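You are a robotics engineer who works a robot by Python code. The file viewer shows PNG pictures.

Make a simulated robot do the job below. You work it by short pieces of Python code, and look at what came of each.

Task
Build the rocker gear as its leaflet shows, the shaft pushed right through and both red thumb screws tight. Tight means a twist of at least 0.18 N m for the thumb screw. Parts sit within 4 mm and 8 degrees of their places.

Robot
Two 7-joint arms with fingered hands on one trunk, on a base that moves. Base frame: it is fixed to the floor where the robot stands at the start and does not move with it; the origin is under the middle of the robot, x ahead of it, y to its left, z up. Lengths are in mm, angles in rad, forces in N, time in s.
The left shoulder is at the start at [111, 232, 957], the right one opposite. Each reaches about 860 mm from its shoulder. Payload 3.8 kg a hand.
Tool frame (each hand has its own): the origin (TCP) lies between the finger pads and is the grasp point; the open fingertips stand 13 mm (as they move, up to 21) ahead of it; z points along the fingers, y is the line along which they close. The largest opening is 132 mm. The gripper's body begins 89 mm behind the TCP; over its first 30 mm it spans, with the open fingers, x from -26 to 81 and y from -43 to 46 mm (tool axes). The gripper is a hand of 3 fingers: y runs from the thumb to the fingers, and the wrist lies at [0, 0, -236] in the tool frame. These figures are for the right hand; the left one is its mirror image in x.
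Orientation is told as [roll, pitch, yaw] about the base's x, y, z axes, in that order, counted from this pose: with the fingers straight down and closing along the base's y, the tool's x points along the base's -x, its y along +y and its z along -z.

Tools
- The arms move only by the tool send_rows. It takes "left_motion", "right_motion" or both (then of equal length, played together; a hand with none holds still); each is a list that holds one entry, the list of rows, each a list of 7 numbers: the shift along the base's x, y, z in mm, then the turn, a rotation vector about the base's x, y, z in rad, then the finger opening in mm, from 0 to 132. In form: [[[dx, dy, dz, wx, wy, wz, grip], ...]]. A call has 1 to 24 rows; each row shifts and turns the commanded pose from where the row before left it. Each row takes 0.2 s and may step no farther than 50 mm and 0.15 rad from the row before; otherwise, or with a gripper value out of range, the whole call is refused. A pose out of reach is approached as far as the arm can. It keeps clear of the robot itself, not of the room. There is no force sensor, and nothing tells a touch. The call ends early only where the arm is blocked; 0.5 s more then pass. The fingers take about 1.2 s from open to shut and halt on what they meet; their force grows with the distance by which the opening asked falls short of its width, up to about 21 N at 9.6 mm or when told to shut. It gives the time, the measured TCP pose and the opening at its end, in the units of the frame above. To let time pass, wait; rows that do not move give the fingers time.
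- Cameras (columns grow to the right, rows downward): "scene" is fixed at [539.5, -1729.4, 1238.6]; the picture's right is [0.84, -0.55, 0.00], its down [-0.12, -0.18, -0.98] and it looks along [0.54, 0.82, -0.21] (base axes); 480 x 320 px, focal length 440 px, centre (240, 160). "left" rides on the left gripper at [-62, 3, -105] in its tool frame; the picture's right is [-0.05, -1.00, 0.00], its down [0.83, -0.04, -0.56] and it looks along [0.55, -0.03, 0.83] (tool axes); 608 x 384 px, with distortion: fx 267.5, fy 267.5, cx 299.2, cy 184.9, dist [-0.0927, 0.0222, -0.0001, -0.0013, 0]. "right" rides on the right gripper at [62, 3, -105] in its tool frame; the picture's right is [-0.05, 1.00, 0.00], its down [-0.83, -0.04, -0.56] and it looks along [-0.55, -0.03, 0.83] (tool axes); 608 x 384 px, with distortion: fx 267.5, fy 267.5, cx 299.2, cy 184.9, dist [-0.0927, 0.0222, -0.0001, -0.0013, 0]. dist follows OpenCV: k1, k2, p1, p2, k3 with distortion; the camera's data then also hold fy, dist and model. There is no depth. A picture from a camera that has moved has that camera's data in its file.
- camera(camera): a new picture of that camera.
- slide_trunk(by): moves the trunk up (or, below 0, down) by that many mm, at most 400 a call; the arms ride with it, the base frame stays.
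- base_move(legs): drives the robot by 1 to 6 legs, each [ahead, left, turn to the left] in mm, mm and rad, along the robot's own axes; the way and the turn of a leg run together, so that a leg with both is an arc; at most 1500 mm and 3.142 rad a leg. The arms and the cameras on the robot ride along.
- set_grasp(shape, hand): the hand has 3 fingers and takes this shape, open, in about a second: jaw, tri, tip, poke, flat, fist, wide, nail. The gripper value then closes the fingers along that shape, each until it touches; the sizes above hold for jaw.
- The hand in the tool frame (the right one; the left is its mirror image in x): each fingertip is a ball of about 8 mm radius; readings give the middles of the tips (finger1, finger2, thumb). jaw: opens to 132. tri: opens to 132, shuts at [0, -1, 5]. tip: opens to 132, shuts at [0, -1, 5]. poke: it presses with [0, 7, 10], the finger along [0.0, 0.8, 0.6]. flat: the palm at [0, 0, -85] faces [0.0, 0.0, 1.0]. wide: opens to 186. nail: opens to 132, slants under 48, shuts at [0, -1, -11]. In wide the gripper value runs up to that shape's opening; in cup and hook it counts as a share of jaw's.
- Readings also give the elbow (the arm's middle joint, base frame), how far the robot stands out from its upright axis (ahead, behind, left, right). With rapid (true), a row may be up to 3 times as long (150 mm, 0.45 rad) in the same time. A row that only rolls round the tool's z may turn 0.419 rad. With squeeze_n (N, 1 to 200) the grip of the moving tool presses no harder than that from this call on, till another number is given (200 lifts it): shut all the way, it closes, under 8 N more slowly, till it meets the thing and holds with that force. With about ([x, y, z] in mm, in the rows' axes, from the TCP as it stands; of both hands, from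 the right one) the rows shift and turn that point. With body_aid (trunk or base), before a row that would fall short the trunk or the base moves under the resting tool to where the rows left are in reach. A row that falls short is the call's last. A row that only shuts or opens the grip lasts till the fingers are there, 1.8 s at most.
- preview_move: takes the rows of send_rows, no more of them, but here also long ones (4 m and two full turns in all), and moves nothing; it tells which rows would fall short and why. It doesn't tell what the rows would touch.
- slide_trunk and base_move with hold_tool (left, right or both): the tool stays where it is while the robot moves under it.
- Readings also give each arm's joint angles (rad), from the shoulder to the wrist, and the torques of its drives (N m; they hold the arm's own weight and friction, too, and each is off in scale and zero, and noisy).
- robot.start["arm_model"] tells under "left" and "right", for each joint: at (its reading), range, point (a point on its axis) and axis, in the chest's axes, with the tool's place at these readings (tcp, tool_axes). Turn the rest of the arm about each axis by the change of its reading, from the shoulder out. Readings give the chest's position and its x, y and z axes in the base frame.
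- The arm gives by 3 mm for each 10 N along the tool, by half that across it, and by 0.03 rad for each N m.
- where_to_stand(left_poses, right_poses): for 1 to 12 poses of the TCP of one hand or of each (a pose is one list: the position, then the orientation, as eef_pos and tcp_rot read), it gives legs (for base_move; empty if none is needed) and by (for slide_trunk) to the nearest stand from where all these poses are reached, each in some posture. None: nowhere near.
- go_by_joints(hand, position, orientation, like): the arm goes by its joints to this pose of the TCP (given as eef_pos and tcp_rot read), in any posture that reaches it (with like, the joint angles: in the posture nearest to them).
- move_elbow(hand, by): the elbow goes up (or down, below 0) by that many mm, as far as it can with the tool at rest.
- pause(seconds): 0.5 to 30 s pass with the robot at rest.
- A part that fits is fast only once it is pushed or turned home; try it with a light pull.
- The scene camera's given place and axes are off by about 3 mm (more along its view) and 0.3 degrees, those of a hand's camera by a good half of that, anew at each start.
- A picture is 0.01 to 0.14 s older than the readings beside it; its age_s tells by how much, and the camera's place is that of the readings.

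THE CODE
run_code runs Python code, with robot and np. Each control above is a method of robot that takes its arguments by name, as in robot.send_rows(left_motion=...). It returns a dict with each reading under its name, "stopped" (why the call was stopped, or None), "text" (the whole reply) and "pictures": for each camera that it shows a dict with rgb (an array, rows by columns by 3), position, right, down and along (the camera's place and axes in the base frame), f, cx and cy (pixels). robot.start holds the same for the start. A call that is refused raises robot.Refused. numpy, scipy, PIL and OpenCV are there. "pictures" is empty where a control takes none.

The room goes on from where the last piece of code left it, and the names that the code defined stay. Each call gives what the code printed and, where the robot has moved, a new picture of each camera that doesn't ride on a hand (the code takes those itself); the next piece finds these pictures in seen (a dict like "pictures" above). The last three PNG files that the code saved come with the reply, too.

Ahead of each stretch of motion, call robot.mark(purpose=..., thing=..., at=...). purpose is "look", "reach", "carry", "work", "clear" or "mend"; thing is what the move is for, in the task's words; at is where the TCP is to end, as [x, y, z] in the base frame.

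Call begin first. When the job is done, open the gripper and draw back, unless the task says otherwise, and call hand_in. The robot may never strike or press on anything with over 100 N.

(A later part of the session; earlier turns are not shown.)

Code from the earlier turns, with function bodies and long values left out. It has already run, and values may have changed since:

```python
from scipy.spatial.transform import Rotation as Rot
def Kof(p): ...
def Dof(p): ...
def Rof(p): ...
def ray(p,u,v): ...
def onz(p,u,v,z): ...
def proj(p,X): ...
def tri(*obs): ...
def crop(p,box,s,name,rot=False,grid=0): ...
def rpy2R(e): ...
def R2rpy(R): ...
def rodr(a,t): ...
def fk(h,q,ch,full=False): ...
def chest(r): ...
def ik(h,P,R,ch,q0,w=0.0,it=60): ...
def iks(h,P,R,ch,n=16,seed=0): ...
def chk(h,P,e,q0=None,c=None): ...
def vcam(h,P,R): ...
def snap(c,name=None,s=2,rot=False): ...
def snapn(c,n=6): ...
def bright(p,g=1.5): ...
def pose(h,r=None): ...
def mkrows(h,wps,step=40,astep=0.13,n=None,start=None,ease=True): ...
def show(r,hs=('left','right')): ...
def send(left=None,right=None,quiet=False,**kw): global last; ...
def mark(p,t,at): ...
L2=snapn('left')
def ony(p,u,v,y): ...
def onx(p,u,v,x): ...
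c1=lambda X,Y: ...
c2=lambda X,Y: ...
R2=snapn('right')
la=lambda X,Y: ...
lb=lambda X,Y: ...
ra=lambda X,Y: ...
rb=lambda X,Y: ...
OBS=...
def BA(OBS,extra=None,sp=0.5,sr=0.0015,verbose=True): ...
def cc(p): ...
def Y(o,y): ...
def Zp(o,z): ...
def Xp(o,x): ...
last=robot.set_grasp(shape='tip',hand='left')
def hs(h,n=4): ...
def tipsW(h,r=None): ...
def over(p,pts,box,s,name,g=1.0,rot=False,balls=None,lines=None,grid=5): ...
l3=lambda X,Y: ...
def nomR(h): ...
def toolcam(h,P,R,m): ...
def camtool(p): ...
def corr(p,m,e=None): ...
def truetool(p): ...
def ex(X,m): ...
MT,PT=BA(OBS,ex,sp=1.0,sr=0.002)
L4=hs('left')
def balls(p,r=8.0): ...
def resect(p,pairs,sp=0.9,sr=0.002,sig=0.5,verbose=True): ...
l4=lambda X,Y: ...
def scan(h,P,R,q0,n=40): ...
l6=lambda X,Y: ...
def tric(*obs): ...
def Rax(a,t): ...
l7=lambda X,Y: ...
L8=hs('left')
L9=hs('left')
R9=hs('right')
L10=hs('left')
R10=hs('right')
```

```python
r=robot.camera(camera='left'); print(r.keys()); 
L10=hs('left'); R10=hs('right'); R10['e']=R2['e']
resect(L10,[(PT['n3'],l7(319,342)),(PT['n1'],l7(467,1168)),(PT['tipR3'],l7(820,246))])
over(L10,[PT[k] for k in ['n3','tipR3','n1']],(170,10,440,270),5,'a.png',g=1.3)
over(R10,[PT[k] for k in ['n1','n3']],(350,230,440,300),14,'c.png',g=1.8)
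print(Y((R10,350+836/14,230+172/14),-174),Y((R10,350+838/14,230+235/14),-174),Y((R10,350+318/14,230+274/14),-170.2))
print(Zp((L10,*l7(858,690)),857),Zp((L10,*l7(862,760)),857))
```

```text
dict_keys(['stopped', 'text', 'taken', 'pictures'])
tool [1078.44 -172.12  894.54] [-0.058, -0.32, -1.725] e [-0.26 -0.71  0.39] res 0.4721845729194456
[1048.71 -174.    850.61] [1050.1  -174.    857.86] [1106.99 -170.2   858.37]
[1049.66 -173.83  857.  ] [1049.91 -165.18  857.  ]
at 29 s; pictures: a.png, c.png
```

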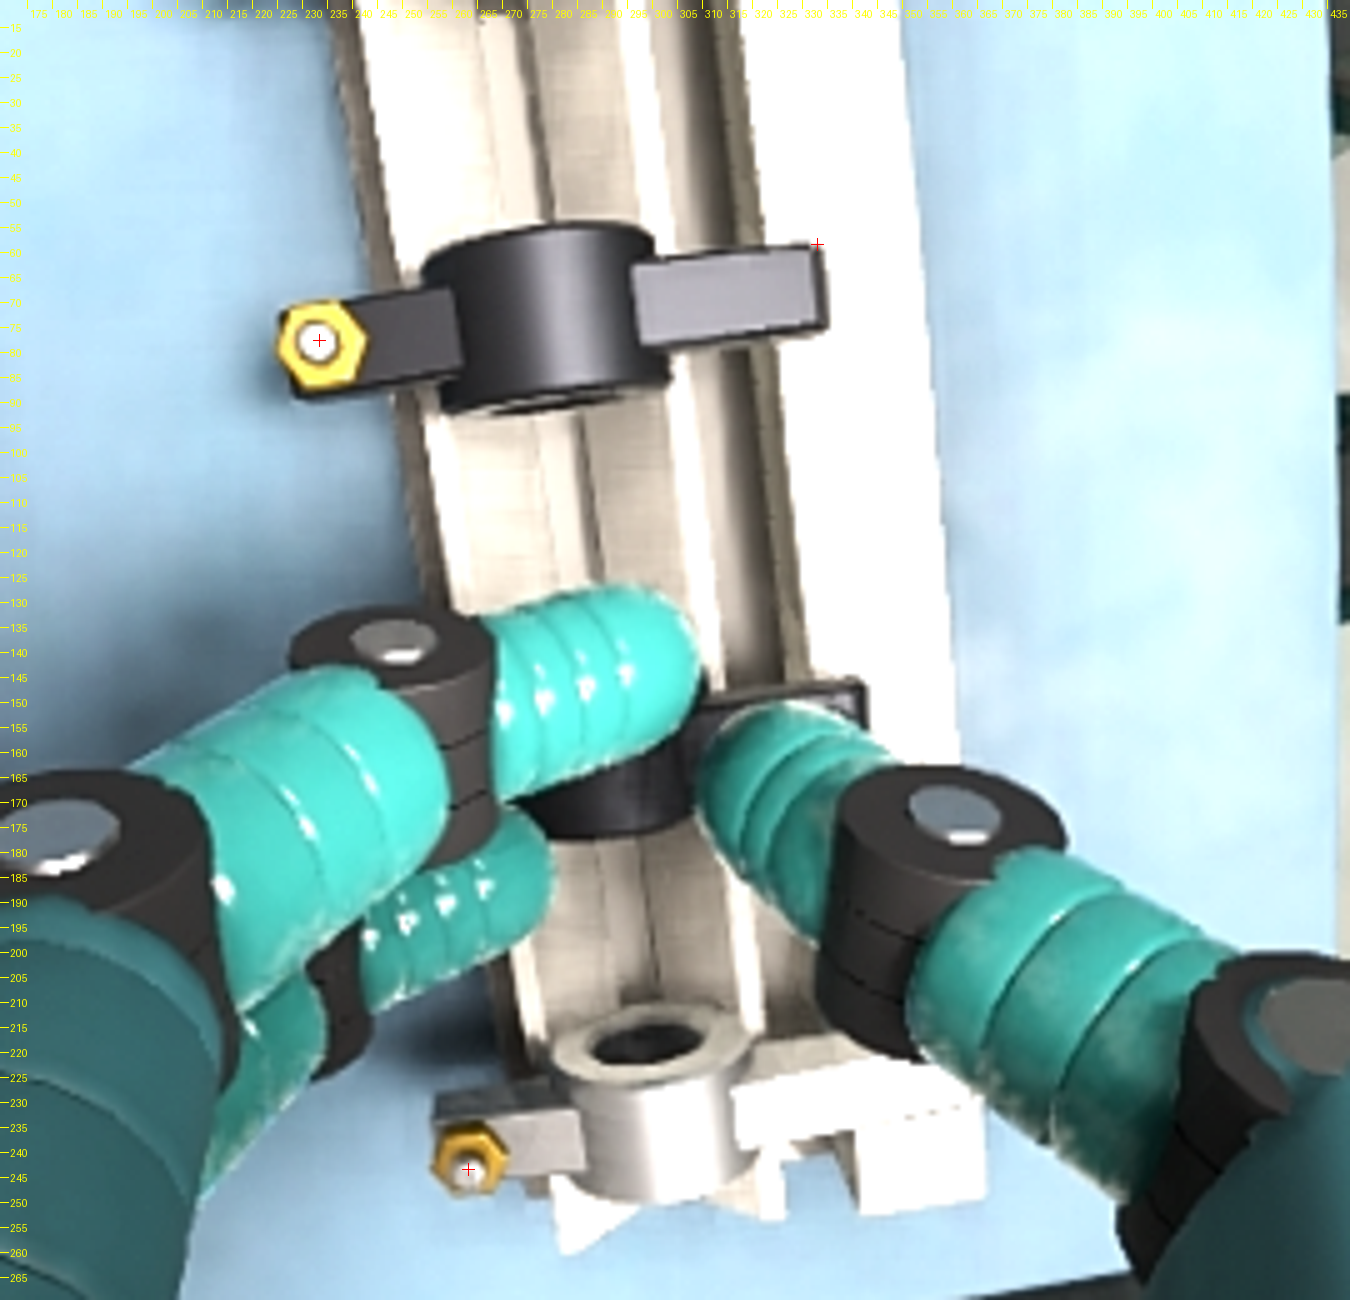

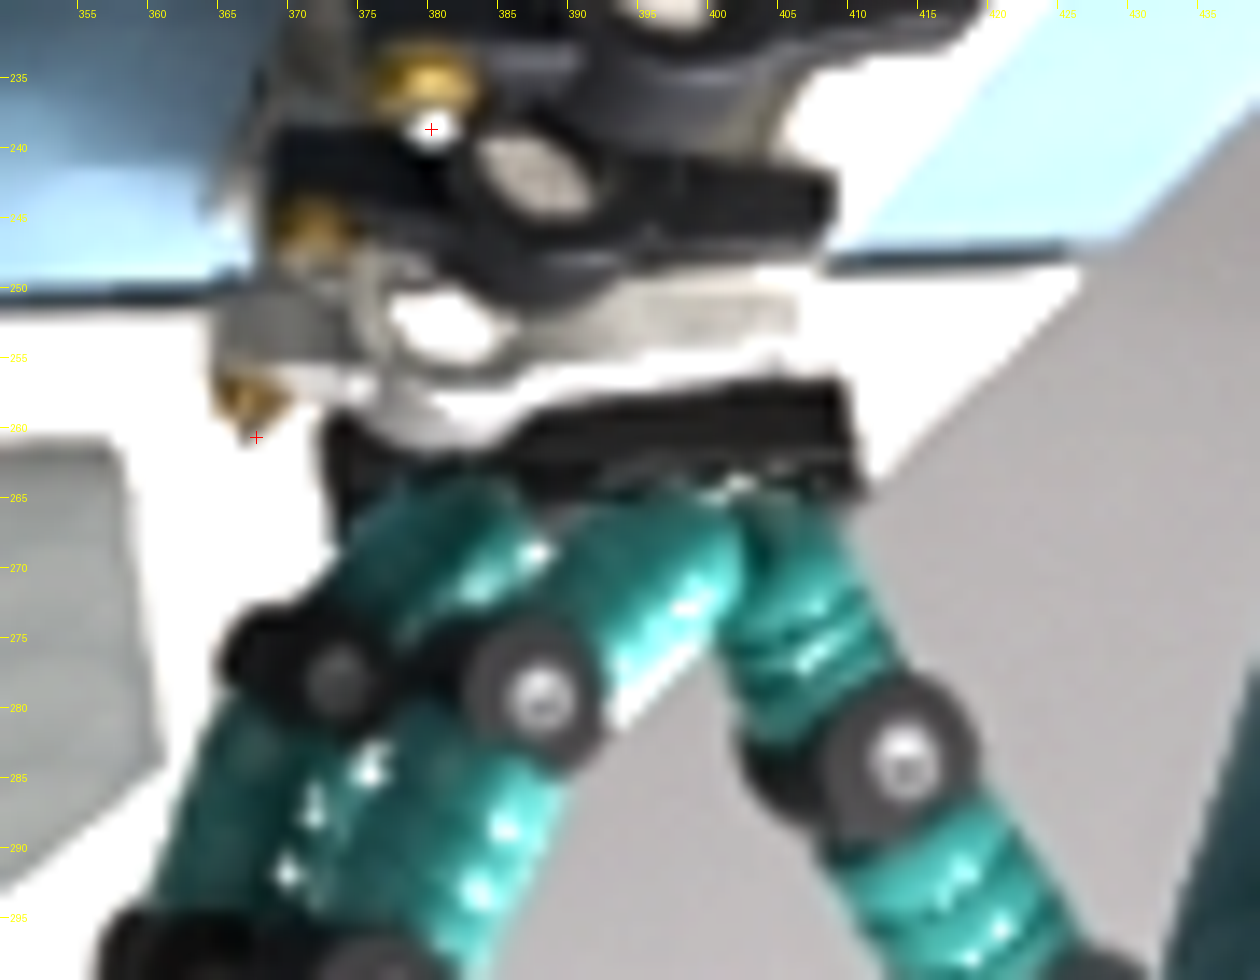

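```python
mark('mend','dark rocker',[1078.6,-173.5,857])
send(left=[[0,0,-3,0,-0.008,0.005,73],[0,-0.3,-5,0,-0.008,0.005,73],[0,-0.3,-6,0,-0.009,0.005,73],[0.3,-0.3,-8,0,0,0,73],[0,0,-10,0,0,0,73],[0,0,-6.3,0,0,0,73]])
L11=hs('left'); resect(L11,[])
over(L11,[PT[k] for k in ['n3','tipR3']],(170,10,440,270),5,'a.png',g=1.3,balls=balls(L11))
print([b[0] for b in balls(L11)])
```

```text
t 30.6 stopped None
  left [1077.7, -172.6, 855.4] [-0.04, -0.312, -1.72] w 73.5 q [1.822, 1.187, -1.274, 2.182, -1.396, 1.213, -1.934] 
     tips [[-12.0, 44.2, 6.0], [11.7, 44.6, 6.0], [-0.1, -45.3, 3.7]] tq [17.04, 5.32, 5.3, 0.16, -0.02, -0.38, 0.14]
tool [1078.36 -171.43  854.9 ] [-0.04, -0.313, -1.719] e [-0.27 -0.48  0.21] res 0
[array([1119.77, -191.58,  851.22]), array([1123.49, -169.35,  843.9 ]), array([1033.35, -165.38,  853.13])]
at 31 s; pictures: scene, a.png
```

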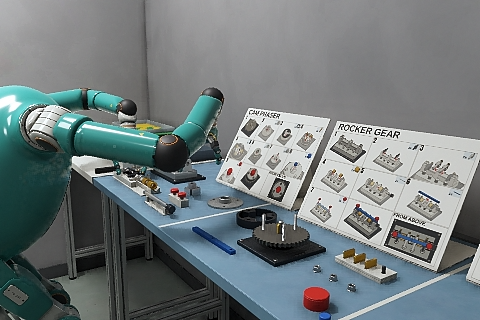

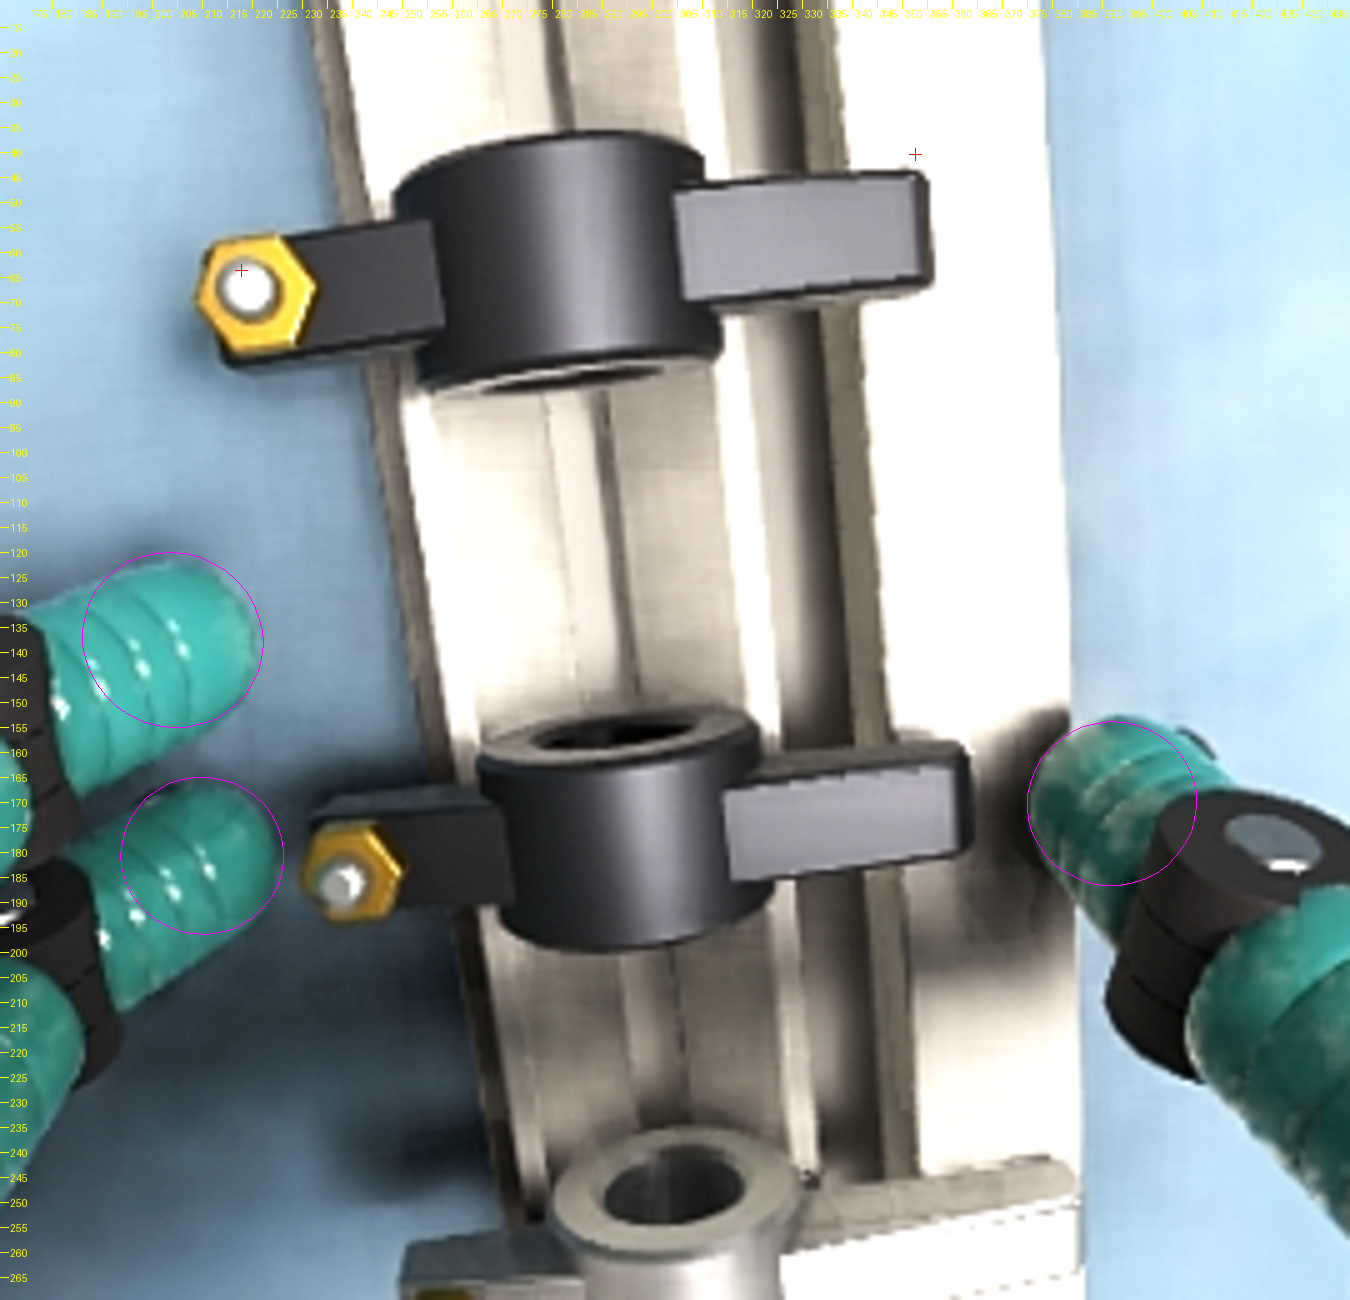

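```python
send(left=[[0,0,2.0,0,0,0,68],[0,0,0,0,0,0,0]],squeeze_n=10)
def settle(h,maxn=8):
    global last
    for i in range(maxn):
        t0=np.array(last[h+'_fingertips']); last=robot.pause(seconds=0.5); t1=np.array(last[h+'_fingertips'])
        print('   ',last['time'],last[h+'_width'],t1.tolist())
        if np.abs(t1-t0).max()<0.3: break
settle('left')
L12=hs('left'); resect(L12,[]); R12=hs('right'); R12['e']=R2['e']
over(L12,[PT[k] for k in ['n3','tipR3']],(170,10,440,270),5,'a.png',g=1.3,balls=balls(L12))
over(R12,[PT[k] for k in ['n1','n3']],(350,205,440,275),14,'c.png',g=1.8,balls=balls(L12))
print([b[0] for b in balls(L12)])
```

```text
t 32.1 stopped None
  left [1078.6, -172.6, 859.2] [-0.038, -0.312, -1.72] w 54.6 q [1.827, 1.187, -1.271, 2.18, -1.391, 1.216, -1.934] 
     tips [[-12.4, 27.7, 5.9], [12.3, 38.6, 6.1], [-0.1, -39.2, 5.2]] tq [16.19, 5.54, 4.74, 0.19, 0.04, -0.29, 0.14]
    32.6 49.8 [[-12.2, 19.5, 6.0], [12.3, 38.6, 6.1], [-0.1, -39.2, 5.2]]
    33.1 45.0 [[-11.9, 9.3, 6.2], [12.3, 38.6, 6.1], [-0.1, -39.2, 5.2]]
    33.6 42.5 [[-11.7, 3.6, 3.2], [11.9, 37.8, 5.7], [-0.4, -36.9, 4.2]]
    34.1 41.7 [[-12.0, 1.9, 2.6], [11.9, 37.8, 5.7], [0.3, -36.1, 4.1]]
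    34.6 41.5 [[-12.0, 1.9, 2.6], [11.9, 37.8, 5.7], [0.3, -36.1, 4.1]]
tool [1077.84 -171.39  857.62] [-0.04, -0.313, -1.718] e [-0.26 -0.09  0.61] res 0
[array([1077.81, -183.76,  858.77]), array([1116.31, -167.91,  847.09]), array([1041.92, -166.59,  855.01])]
at 35 s; pictures: scene, a.png, c.png
```

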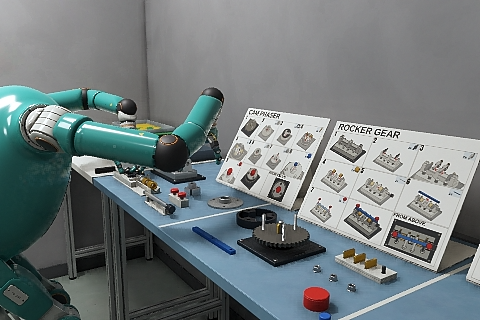

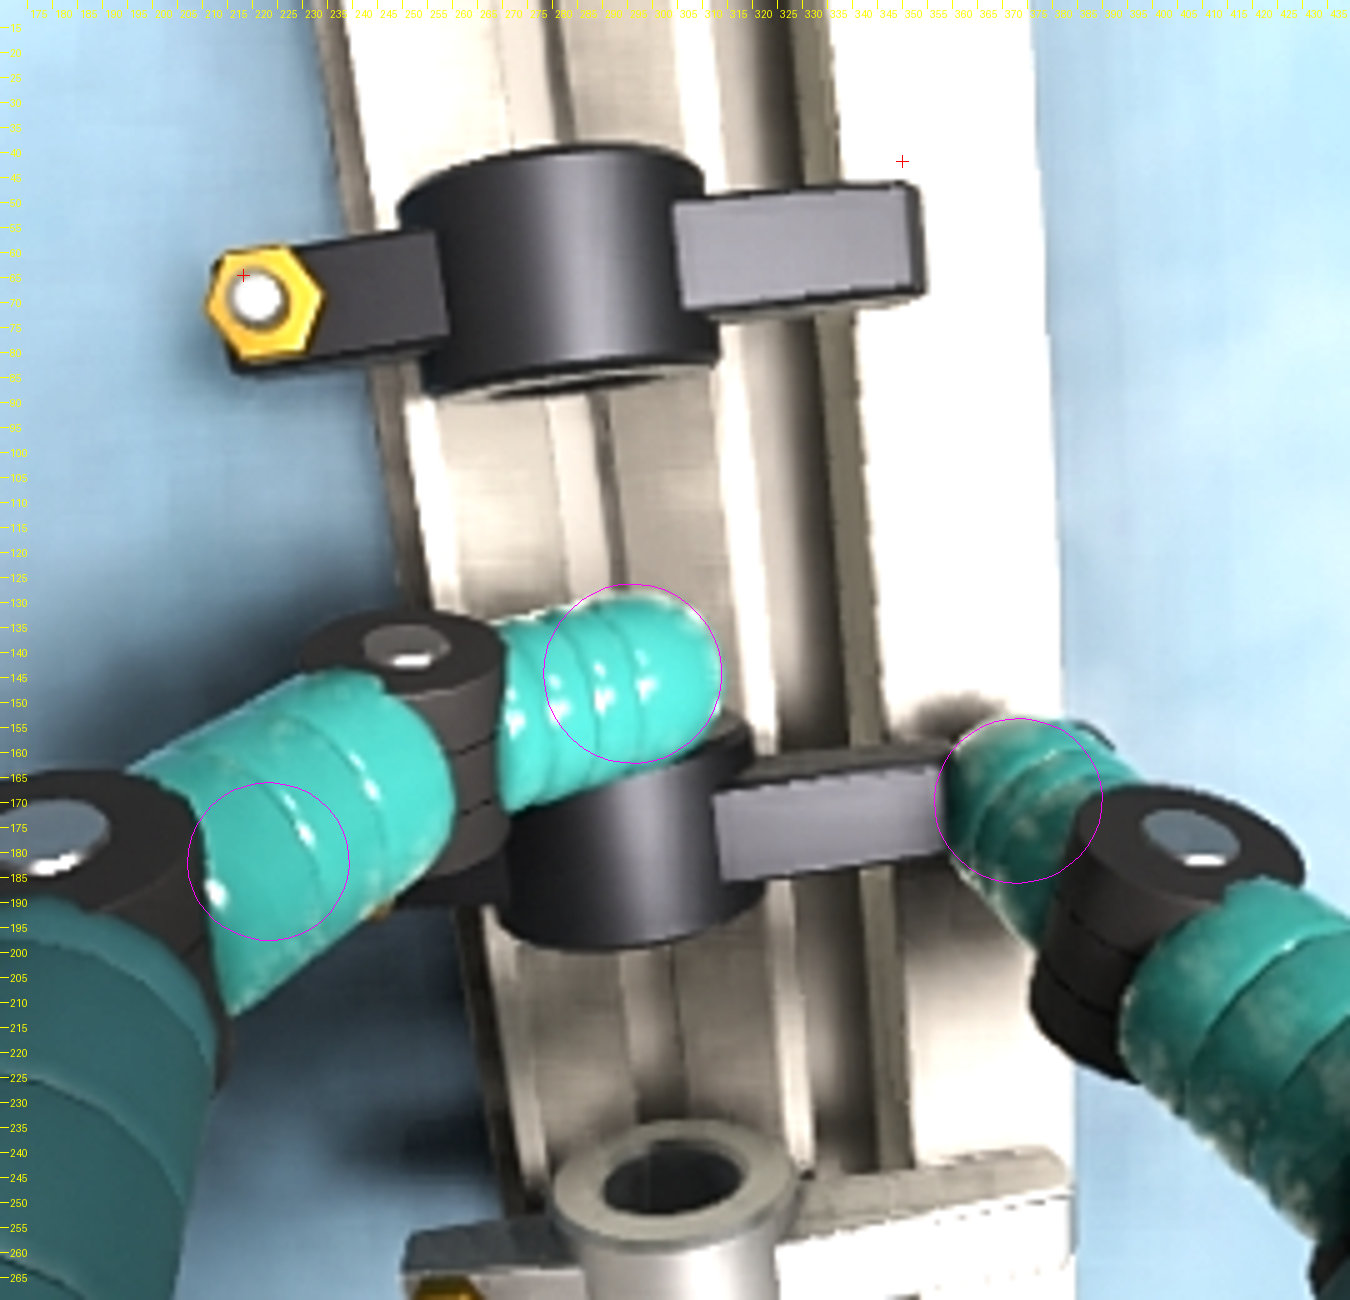

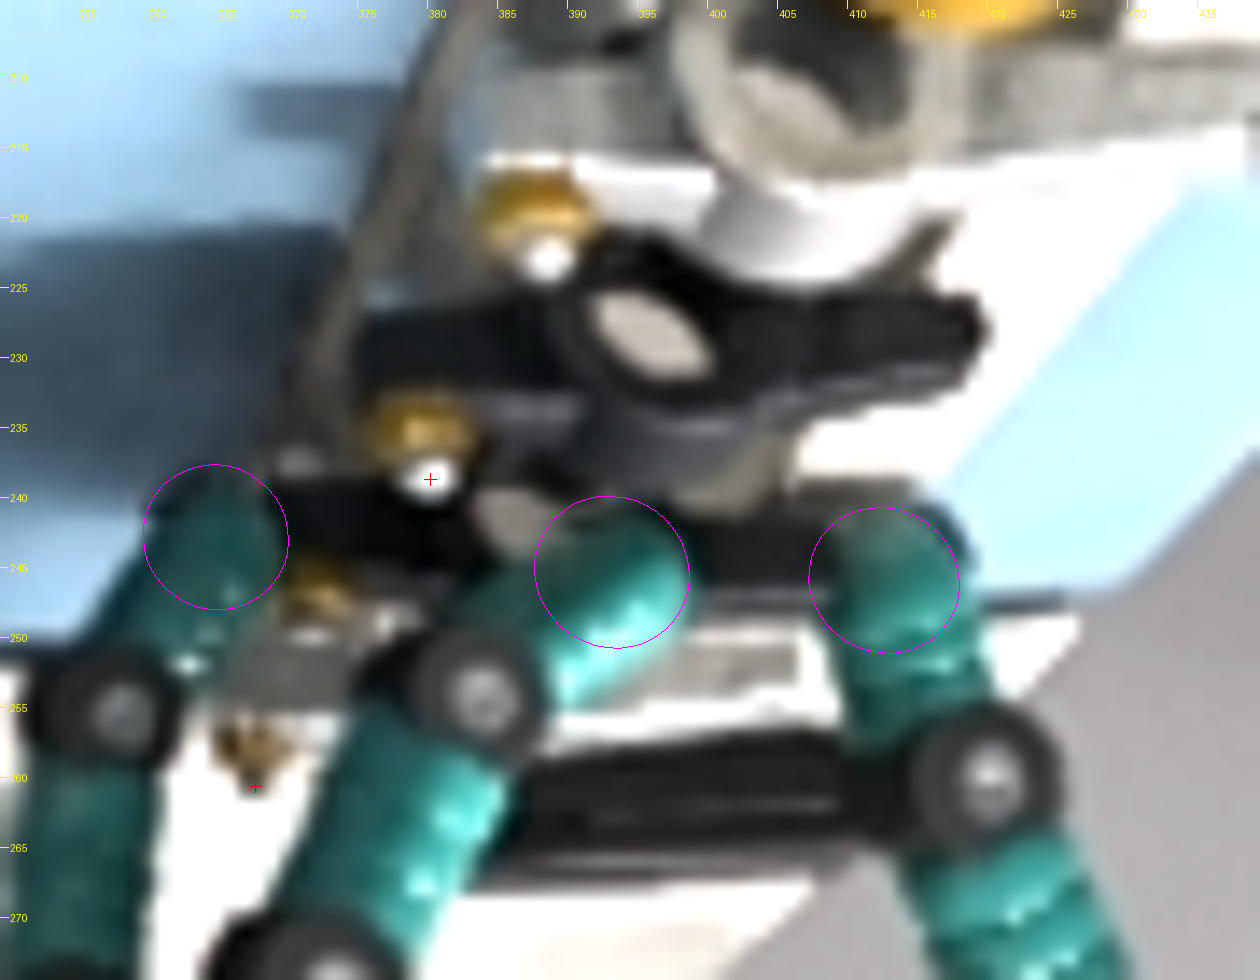

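```python
mark('carry','dark rocker',[1079,-172,905])
send(left=[[0,0,4,0,0,0,0],[0,0,8,0,0,0,0],[0,0,14,0,0,0,0],[0,0,20,0,0,0,0]])
L13=hs('left'); resect(L13,[]); R13=hs('right'); R13['e']=R2['e']
over(L13,[PT[k] for k in ['n3','tipR3']],(170,10,440,270),5,'a.png',g=1.3,balls=balls(L13))
over(R13,[PT[k] for k in ['n1','n3']],(350,230,440,300),14,'c.png',g=1.8,balls=balls(L13))
```

```text
t 35.8 stopped None
  left [1077.9, -173.2, 906.3] [-0.037, -0.313, -1.72] w 39.9 q [1.899, 1.21, -1.199, 2.166, -1.278, 1.297, -1.936] 
     tips [[-12.0, 2.8, 3.7], [11.4, 39.3, 5.0], [-0.3, -35.5, 4.0]] tq [16.76, 4.53, 5.09, -0.76, 0.03, -0.32, 0.09]
tool [1080.05 -171.41  905.63] [-0.036, -0.314, -1.722] e [-0.89 -0.74  0.28] res 0
at 36 s; pictures: scene, a.png, c.png
```

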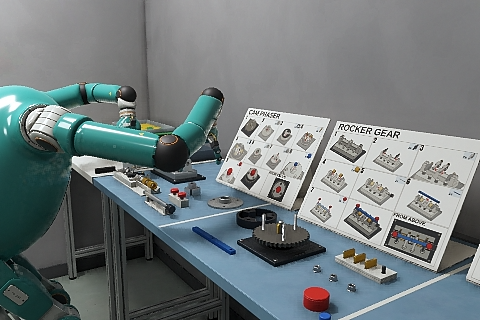

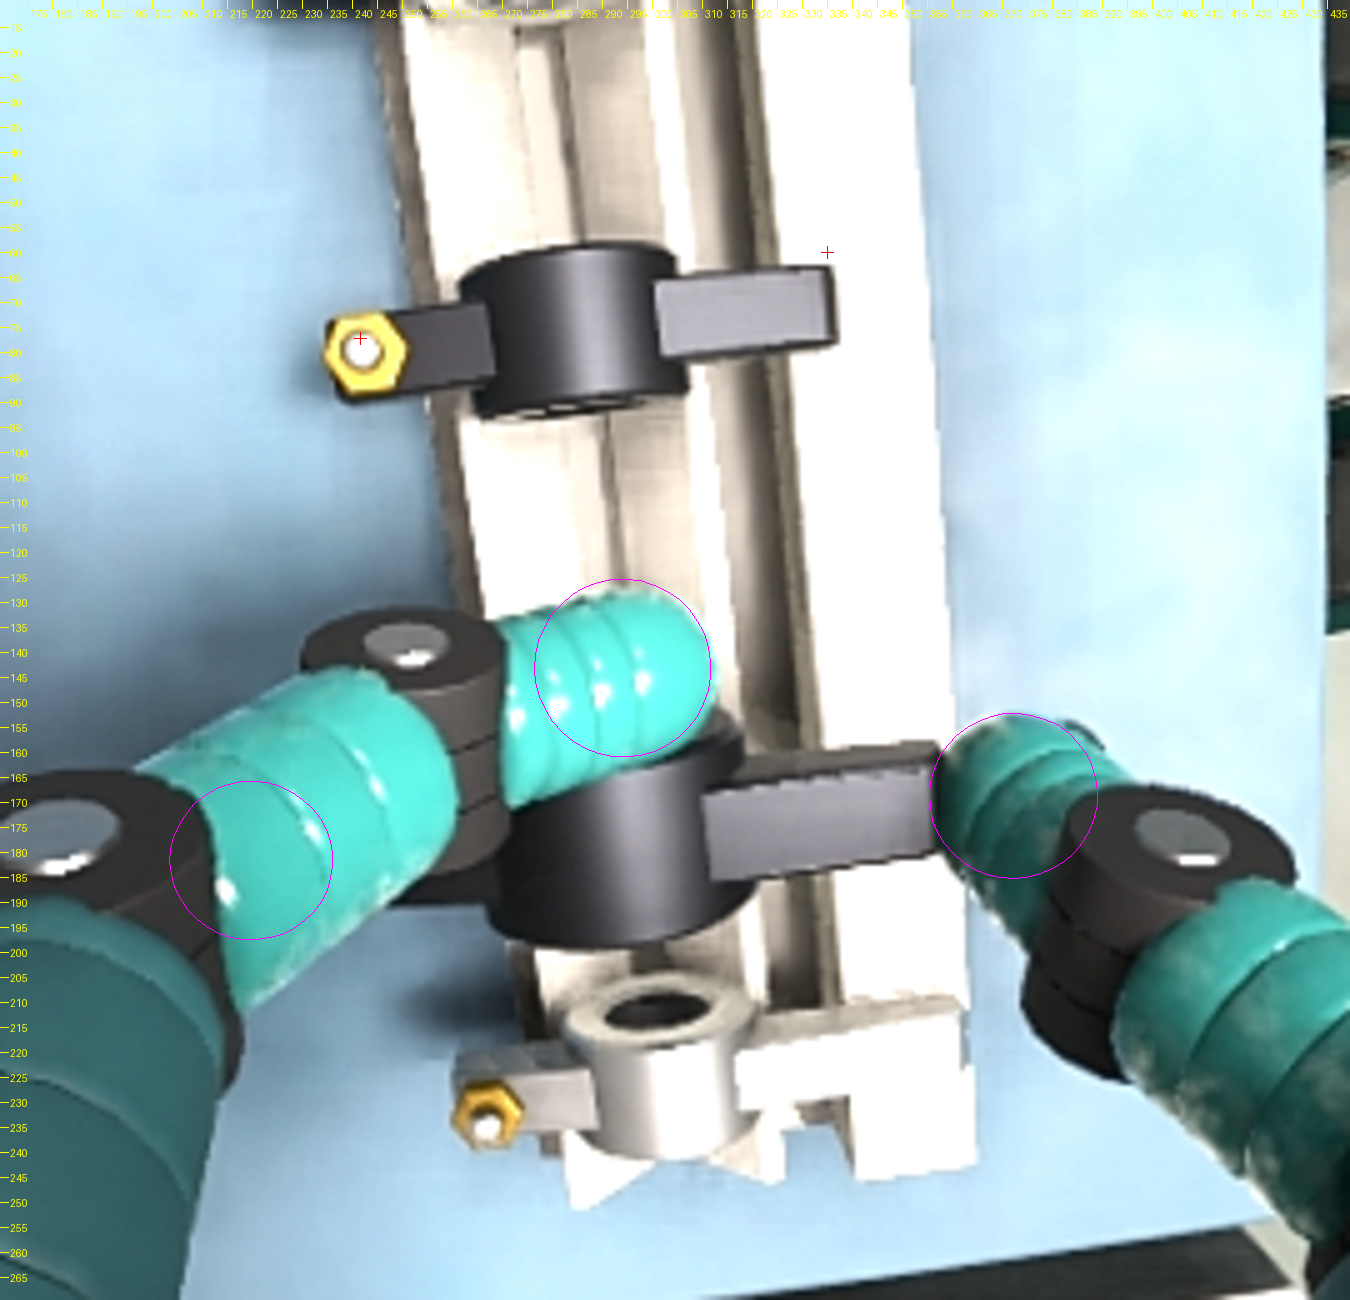

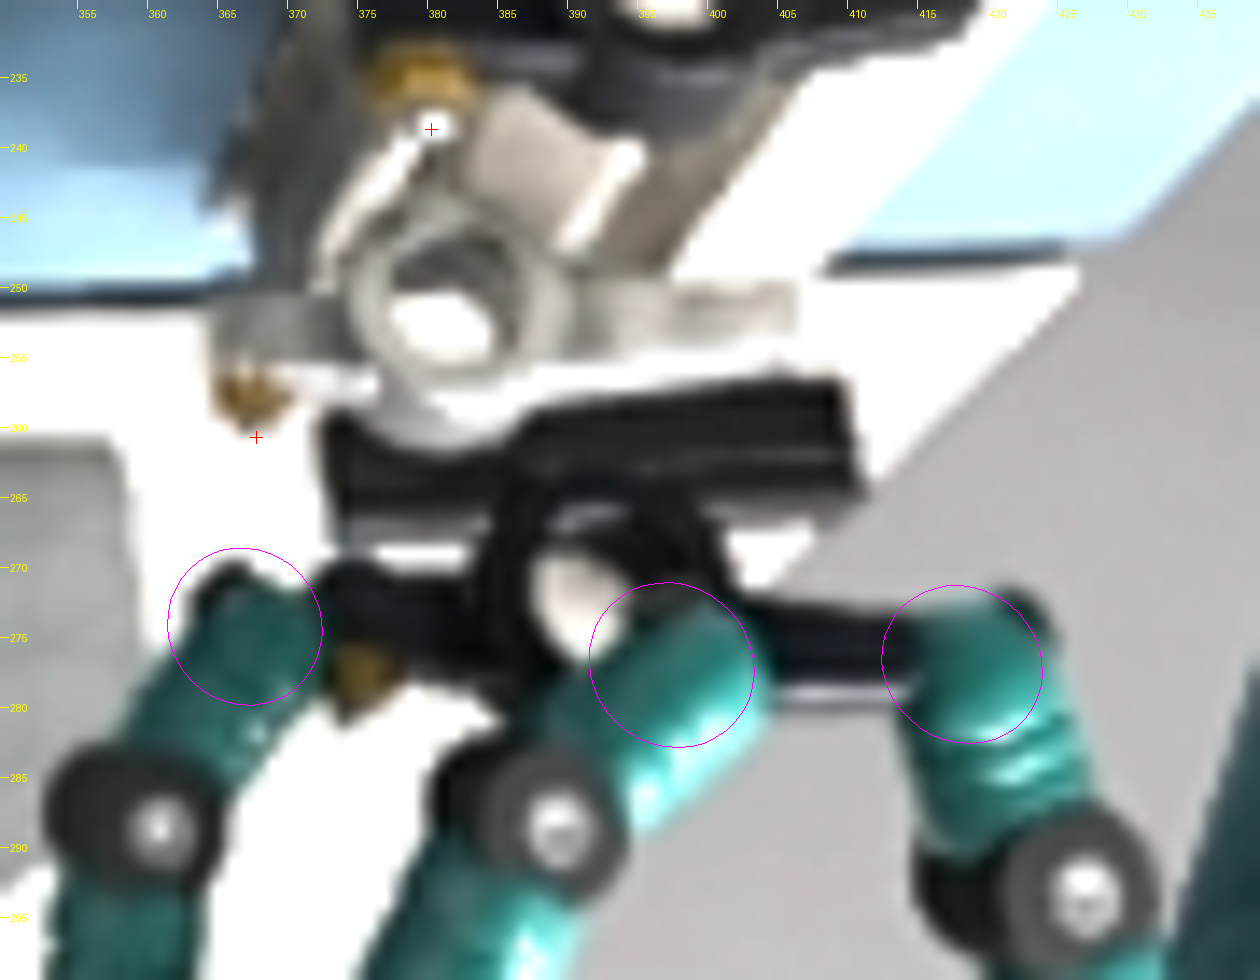

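```python
Pg,Rgr=resect(L12,[(PT['n3'],l7(257,297)),(PT['tipR3'],l7(914,184))])
Robj=Rax('z',-0.01)@Rax('y',0.122); hub=np.array([1080.6+1.1,-170.0,848.3])
HT=Rgr.T@(hub-Pg); RT=Rgr.T@Robj; print(HT)
def toolfor(hubW,Ro=np.eye(3)):
    R=Ro@RT.T; return np.array(hubW)-R@HT,R
P,R=toolfor([1250.8,-148,905],Rax('y',0.01)); print(P,R2rpy(R))
P0,R0_=truetool(L13)
rows=mkrows('left',[([1110,-166,938],None,0,28),([1215,-153,945],R,0,36),(P+[-3,0,22],R,0,25),(P,R,0,12)],start=(P0,R0_))
mark('carry','dark rocker',toolfor([1250.8,-143,888.3])[0])
send(left=rows)
L14=hs('left'); resect(L14,[]); R14=hs('right'); R14['e']=R2['e']
GP=[PT[k] for k in ['pin','v1','v2','v3','v4','midRB','midRF','pr4']]+[[1262.2,-195.5,903.8],[1239.4,-195.3,903.8],[1262.2,-133.7,903.8],[1239.4,-133.8,903.8]]
over(L14,GP,(130,0,490,300),4.2,'a.png',g=1.0,balls=balls(L14),grid=10)
over(R14,GP,(235,220,335,320),12,'c.png',g=1.5,balls=balls(L14),rot=True)
```

```text
tool [1078.62 -173.15  857.73] [-0.04, -0.313, -1.718] e [ 0.52 -1.84  0.72] res 0.29950963233675054
[6.29 2.9  7.76]
[1246.72 -151.18  914.03] [ 0.08 -0.3  -1.74]
t 38.1 stopped None
  left [1245.8, -150.5, 912.5] [0.078, -0.298, -1.739] w 39.8 q [1.932, 1.056, -1.223, 1.581, -1.316, 1.374, -2.356] 
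     tips [[-12.0, 2.8, 3.7], [11.4, 39.3, 5.0], [-0.3, -35.5, 4.0]] tq [20.68, 5.36, 5.5, -0.49, -0.01, -0.5, 0.02]
tool [1247.07 -150.08  912.33] [0.077, -0.299, -1.738] e [-0.53 -0.17  0.07] res 0
at 38 s; pictures: scene, a.png, c.png
```

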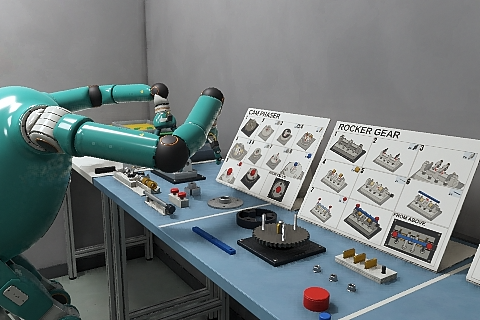

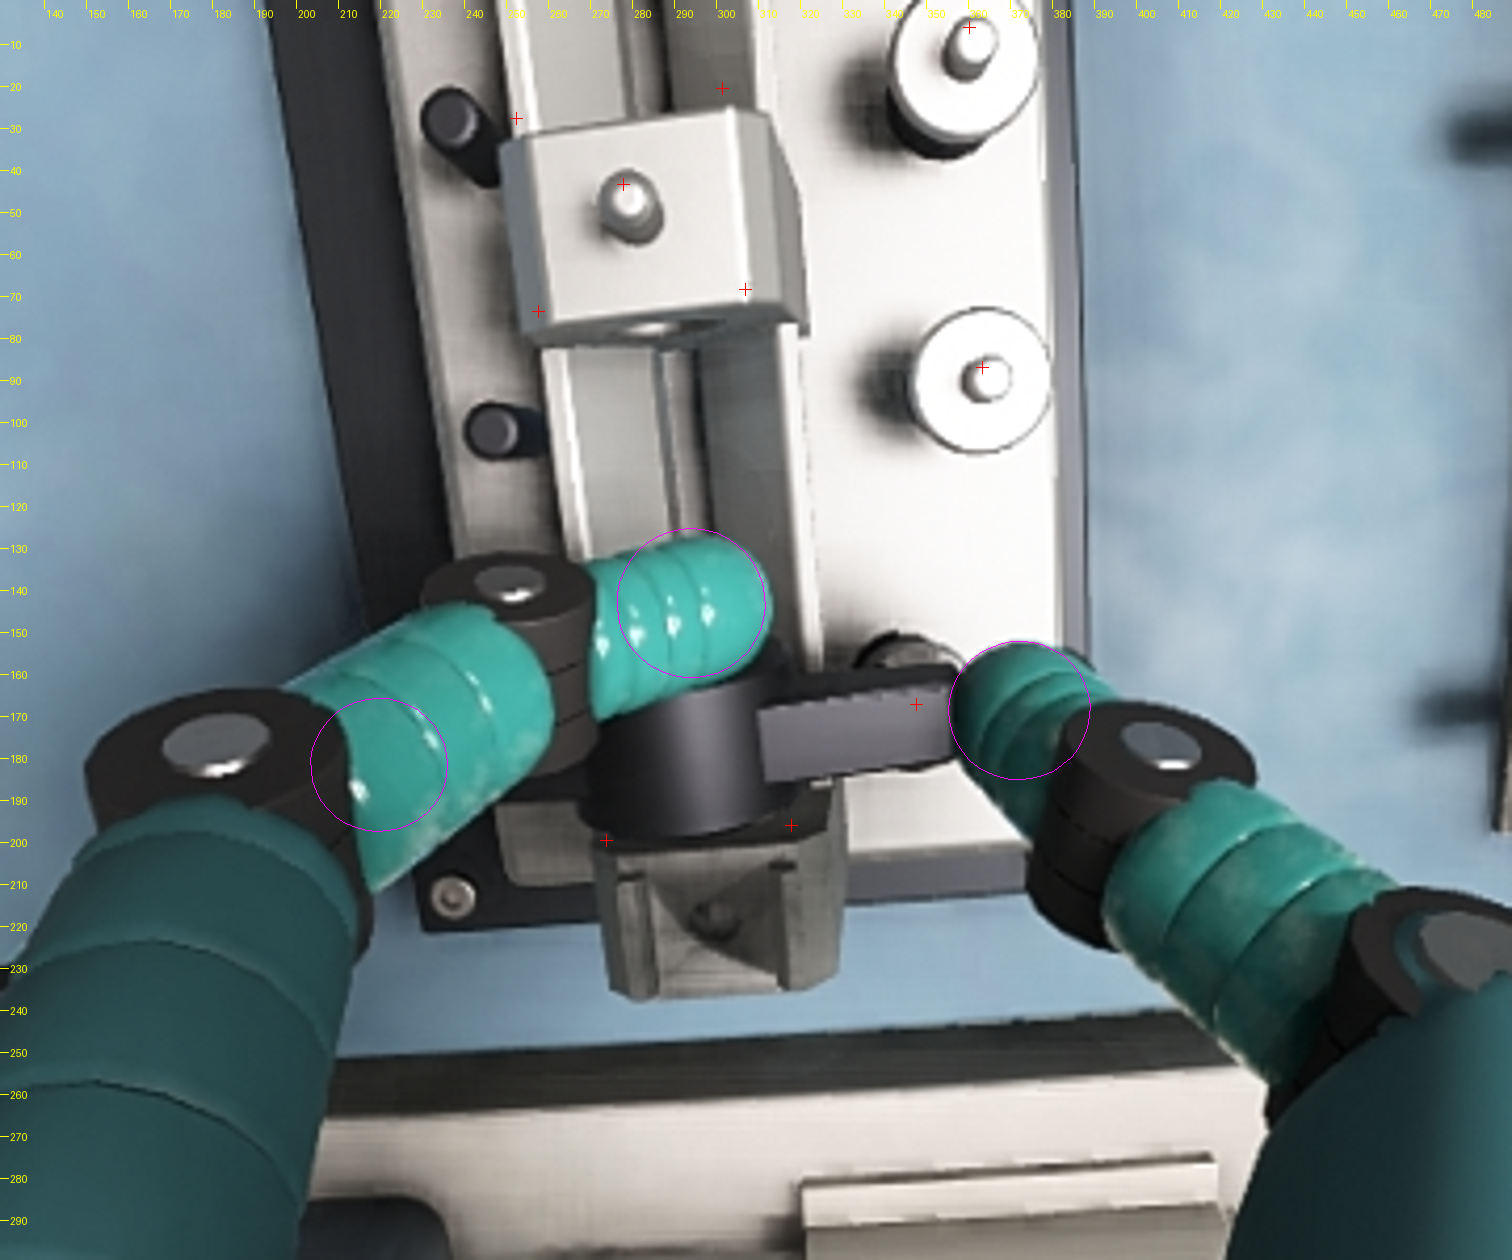

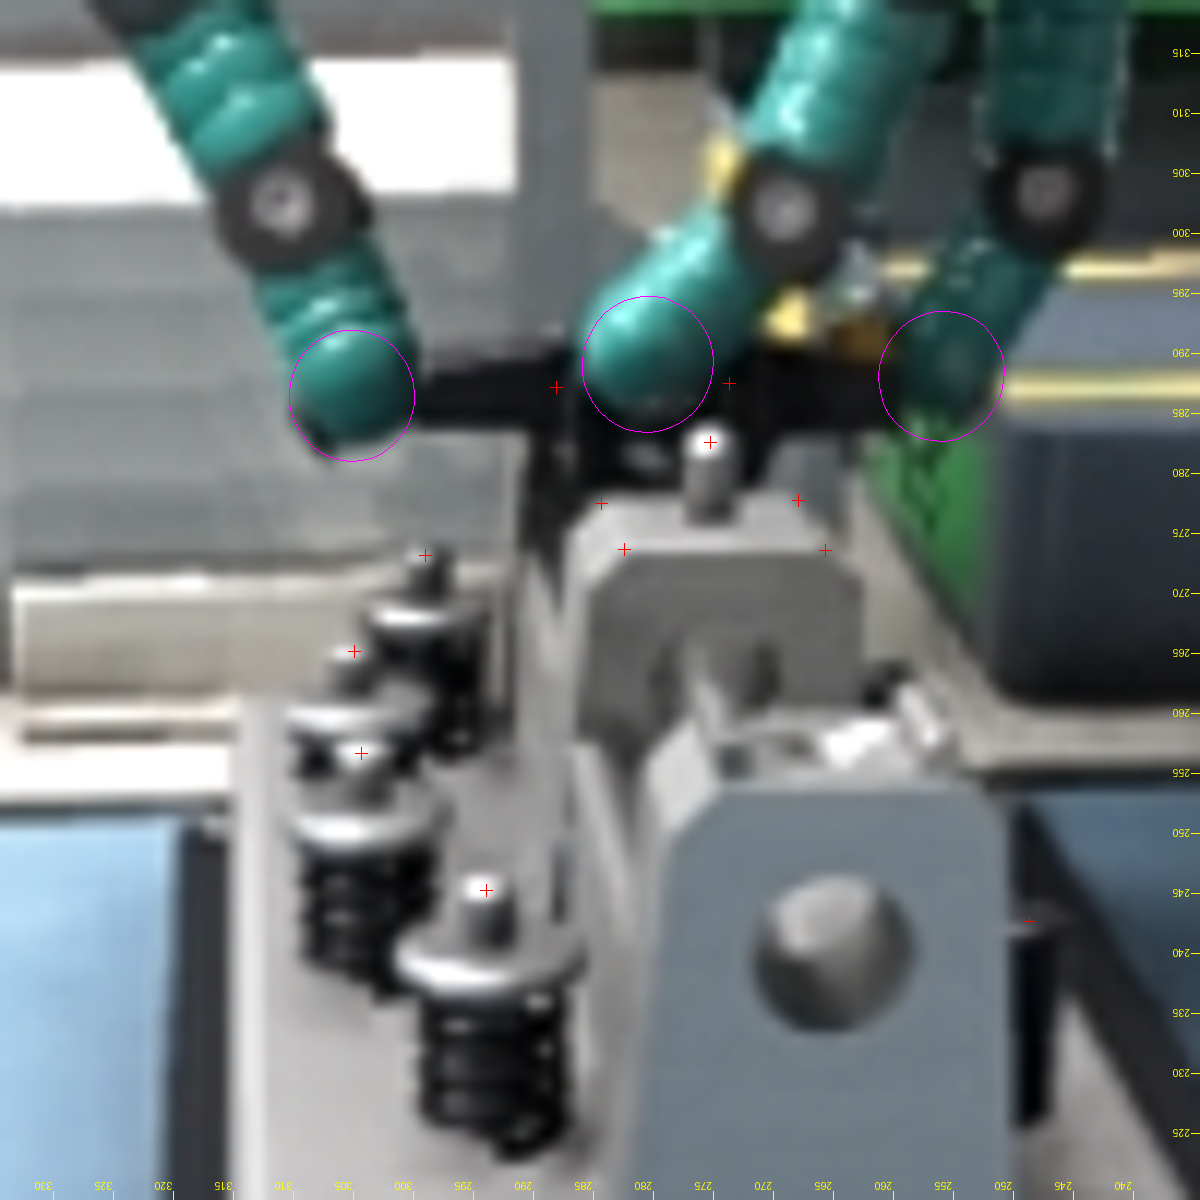

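```python
l14=lambda X,Y:(L14,130+X/4.2,Y/4.2)
OBS['pin'].append(l14(628,199)); OBS['v2'].append(l14(991,379)); OBS['v3'].append(l14(975,42))
OBS['midRB'].append(l14(522,139)); OBS['midRF'].append(l14(727,106))
OBS['midLB']=[la(1254,606),l14(545,327)]; OBS['midLF']=[la(1236,902),l14(749,301)]
OBS['lB']=[la(384,572),l14(613,854)]; OBS['lF']=[la(422,872),l14(798,841)]
OBS['pr2']=[la(1135,325),l14(491,432)]; OBS['pr3']=[lb(436,297),l14(449,121)]
OBS['scrBL']=[(L2,501/2.5,87/2.5),l14(453,896)]
OBS['n3']+= [(L4,*l4(216,272)),(L10,*l7(319,342))]; OBS['n1']+=[(L4,*l4(494,1258)),(L10,*l7(467,1168))]; OBS['n2'].append((L4,*l4(380,872))); OBS['tipR3']+=[(L4,*l4(1033,84)),(L10,*l7(820,246))]
MT,PT=BA(OBS,ex,sp=1.0,sr=0.002)
P14,R14t=truetool(L14); print('hub',P14+R14t@HT, Rot.from_matrix(R14t@RT).as_rotvec())
print('arm top',Zp(l14(760,711),911),Zp(l14(766,782),911),Zp(l14(945,690),909),Zp(l14(950,760),909),'hub edge',Zp(l14(680,836),916.3))
```

```text
cost 31.800604505404223 {'left': (array([-1.21, -0.17,  3.42]), array([-0.43, -0.59, -2.69])), 'right': (array([-0.95, -2.72, -3.13]), array([ 0.35,  0.06, -0.16]))}
[[ 0.66  0.57  0.55 -0.69  0.23  0.7 ]
 [ 0.3  -1.78 -0.74  1.51  1.12 -0.65]
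 [-0.3  -0.22 -0.57  0.13 -1.35 -0.05]
 [-1.19  0.64 -0.55 -0.21  0.09  1.21]
 [-0.3   0.53 -0.31 -0.04 -0.4  -0.69]
 [ 0.05  0.09 -0.56 -0.35  0.5  -0.95]
 [ 0.09 -0.15  0.89 -0.08 -0.27  0.5 ]]
pin [1250.74 -205.14  913.05] [0.2, 0.3, 0.1]
scrFR [1194.07 -309.45  834.93] [0.5, 0.1, 0.5]
scrBR [1308.41 -308.15  834.81] [0.1, 0.2]
v4 [1221.65 -267.57  884.52] [0.2, 0.2]
v3 [1210.59 -224.6   884.67] [0.1, 0.3, 0.1, 0.1]
v2 [1210.8  -185.48  884.65] [0.7, 0.4, 0.2, 0.2]
v1 [1221.63 -142.65  884.57] [0.2, 0.4]
n4 [1106.07 -270.36  861.27] [0.2, 0.2, 0.2]
n3 [1105.89 -220.21  861.75] [0.2, 0.2, 0.4, 0.1, 0.1, 0.1]
n2 [1105.91 -170.22  861.77] [0.1, 0.1, 0.2, 0.1, 0.1]
n1 [1105.86 -120.22  861.36] [0.3, 0.2, 0.3, 0.2, 0.1, 0.3]
plBR [1316.24 -316.89  831.72] [0.1, 0.2]
plFR [1186.02 -317.06  831.86] [0.3, 0.4]
midRB [1262.41 -214.76  903.26] [0.4, 0.1, 0.2]
midRF [1240.25 -215.19  903.92] [0.3, 0.2, 0.1]
rB [1262.36 -297.42  904.03] [0.2, 0.2]
rF [1240.01 -297.26  904.51] [0.2, 0.2]
pr4 [1275.96 -267.65  879.9 ] [0.4, 0.6]
tipL2 [1049.14 -165.7   854.13] [0.2, 0.1]
tipR3 [1048.9  -224.85  853.54] [0.4, 0.4, 0.2, 0.1, 0.2]
tipL1 [1037.82 -115.51  854.57] [0.1, 0.1]
tipR4 [1039.7  -275.23  856.57] [0.2, 0.2]
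railRL [1098.11  -96.05  845.8 ] [0.1, 0.2]
railRR [1098.01 -394.12  845.85] [0.4, 0.4]
scrL [1102.21 -504.38  860.61] [1.4, 0.4, 0.2]
hub [1185.6  -461.73  860.76] [1.2, 0.6, 0.2]
midLB [1262.34 -195.08  903.94] [0.1, 0.0]
midLF [1239.83 -195.14  904.92] [0.4, 0.2]
lB [1262.37 -133.19  903.52] [0.1, 0.1]
lF [1239.48 -133.42  904.05] [0.3, 0.2]
pr2 [1275.92 -185.52  879.7 ] [0.0, 0.0]
pr3 [1275.85 -224.38  879.8 ] [0.2, 0.1]
scrBL [1308.09 -101.76  833.31] [0.0, 0.0]
hub [1251.8  -148.1   903.18] [-0.    0.01  0.  ]
arm top [1242.43 -151.48  911.  ] [1242.47 -143.19  911.  ] [1221.62 -151.68  909.  ] [1221.39 -143.49  909.  ] hub edge [1252.28 -139.34  916.3 ]
at 38 s; pictures: none, as the robot has not moved
```

```python
mark('carry','dark rocker',P14+[-0.7,5,-14.6])
send(left=[[-0.5,3.5,-6,0,0,0,0],[-0.2,1.3,-5.5,0,0,0,0],[0,0,-3.2,0,0,0,0]])
L15=hs('left'); resect(L15,[]); R15=hs('right'); R15['e']=R2['e']
GK=['pin','v1','v2','v3','v4','midRB','midRF','midLB','midLF','lB','lF','pr2','pr3','pr4']; GP=[PT[k] for k in GK]
over(L15,GP,(130,0,490,300),4.2,'a.png',g=1.0,balls=balls(L15),grid=10)
over(R15,GP,(235,220,335,320),12,'c.png',g=1.5,balls=balls(L15),rot=True)
```

```text
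t 38.9 stopped None
  left [1245.7, -149.1, 897.1] [0.078, -0.3, -1.739] w 39.8 q [1.902, 1.063, -1.23, 1.599, -1.333, 1.347, -2.358] 
     tips [[-12.0, 2.8, 3.7], [11.4, 39.3, 5.0], [-0.3, -35.5, 4.0]] tq [20.86, 5.7, 5.17, 0.17, 0.02, -0.22, 0.19]
tool [1245.84 -147.49  896.87] [0.075, -0.302, -1.736] e [-0.06 -0.66  0.1 ] res 0
at 39 s; pictures: scene, a.png, c.png
```

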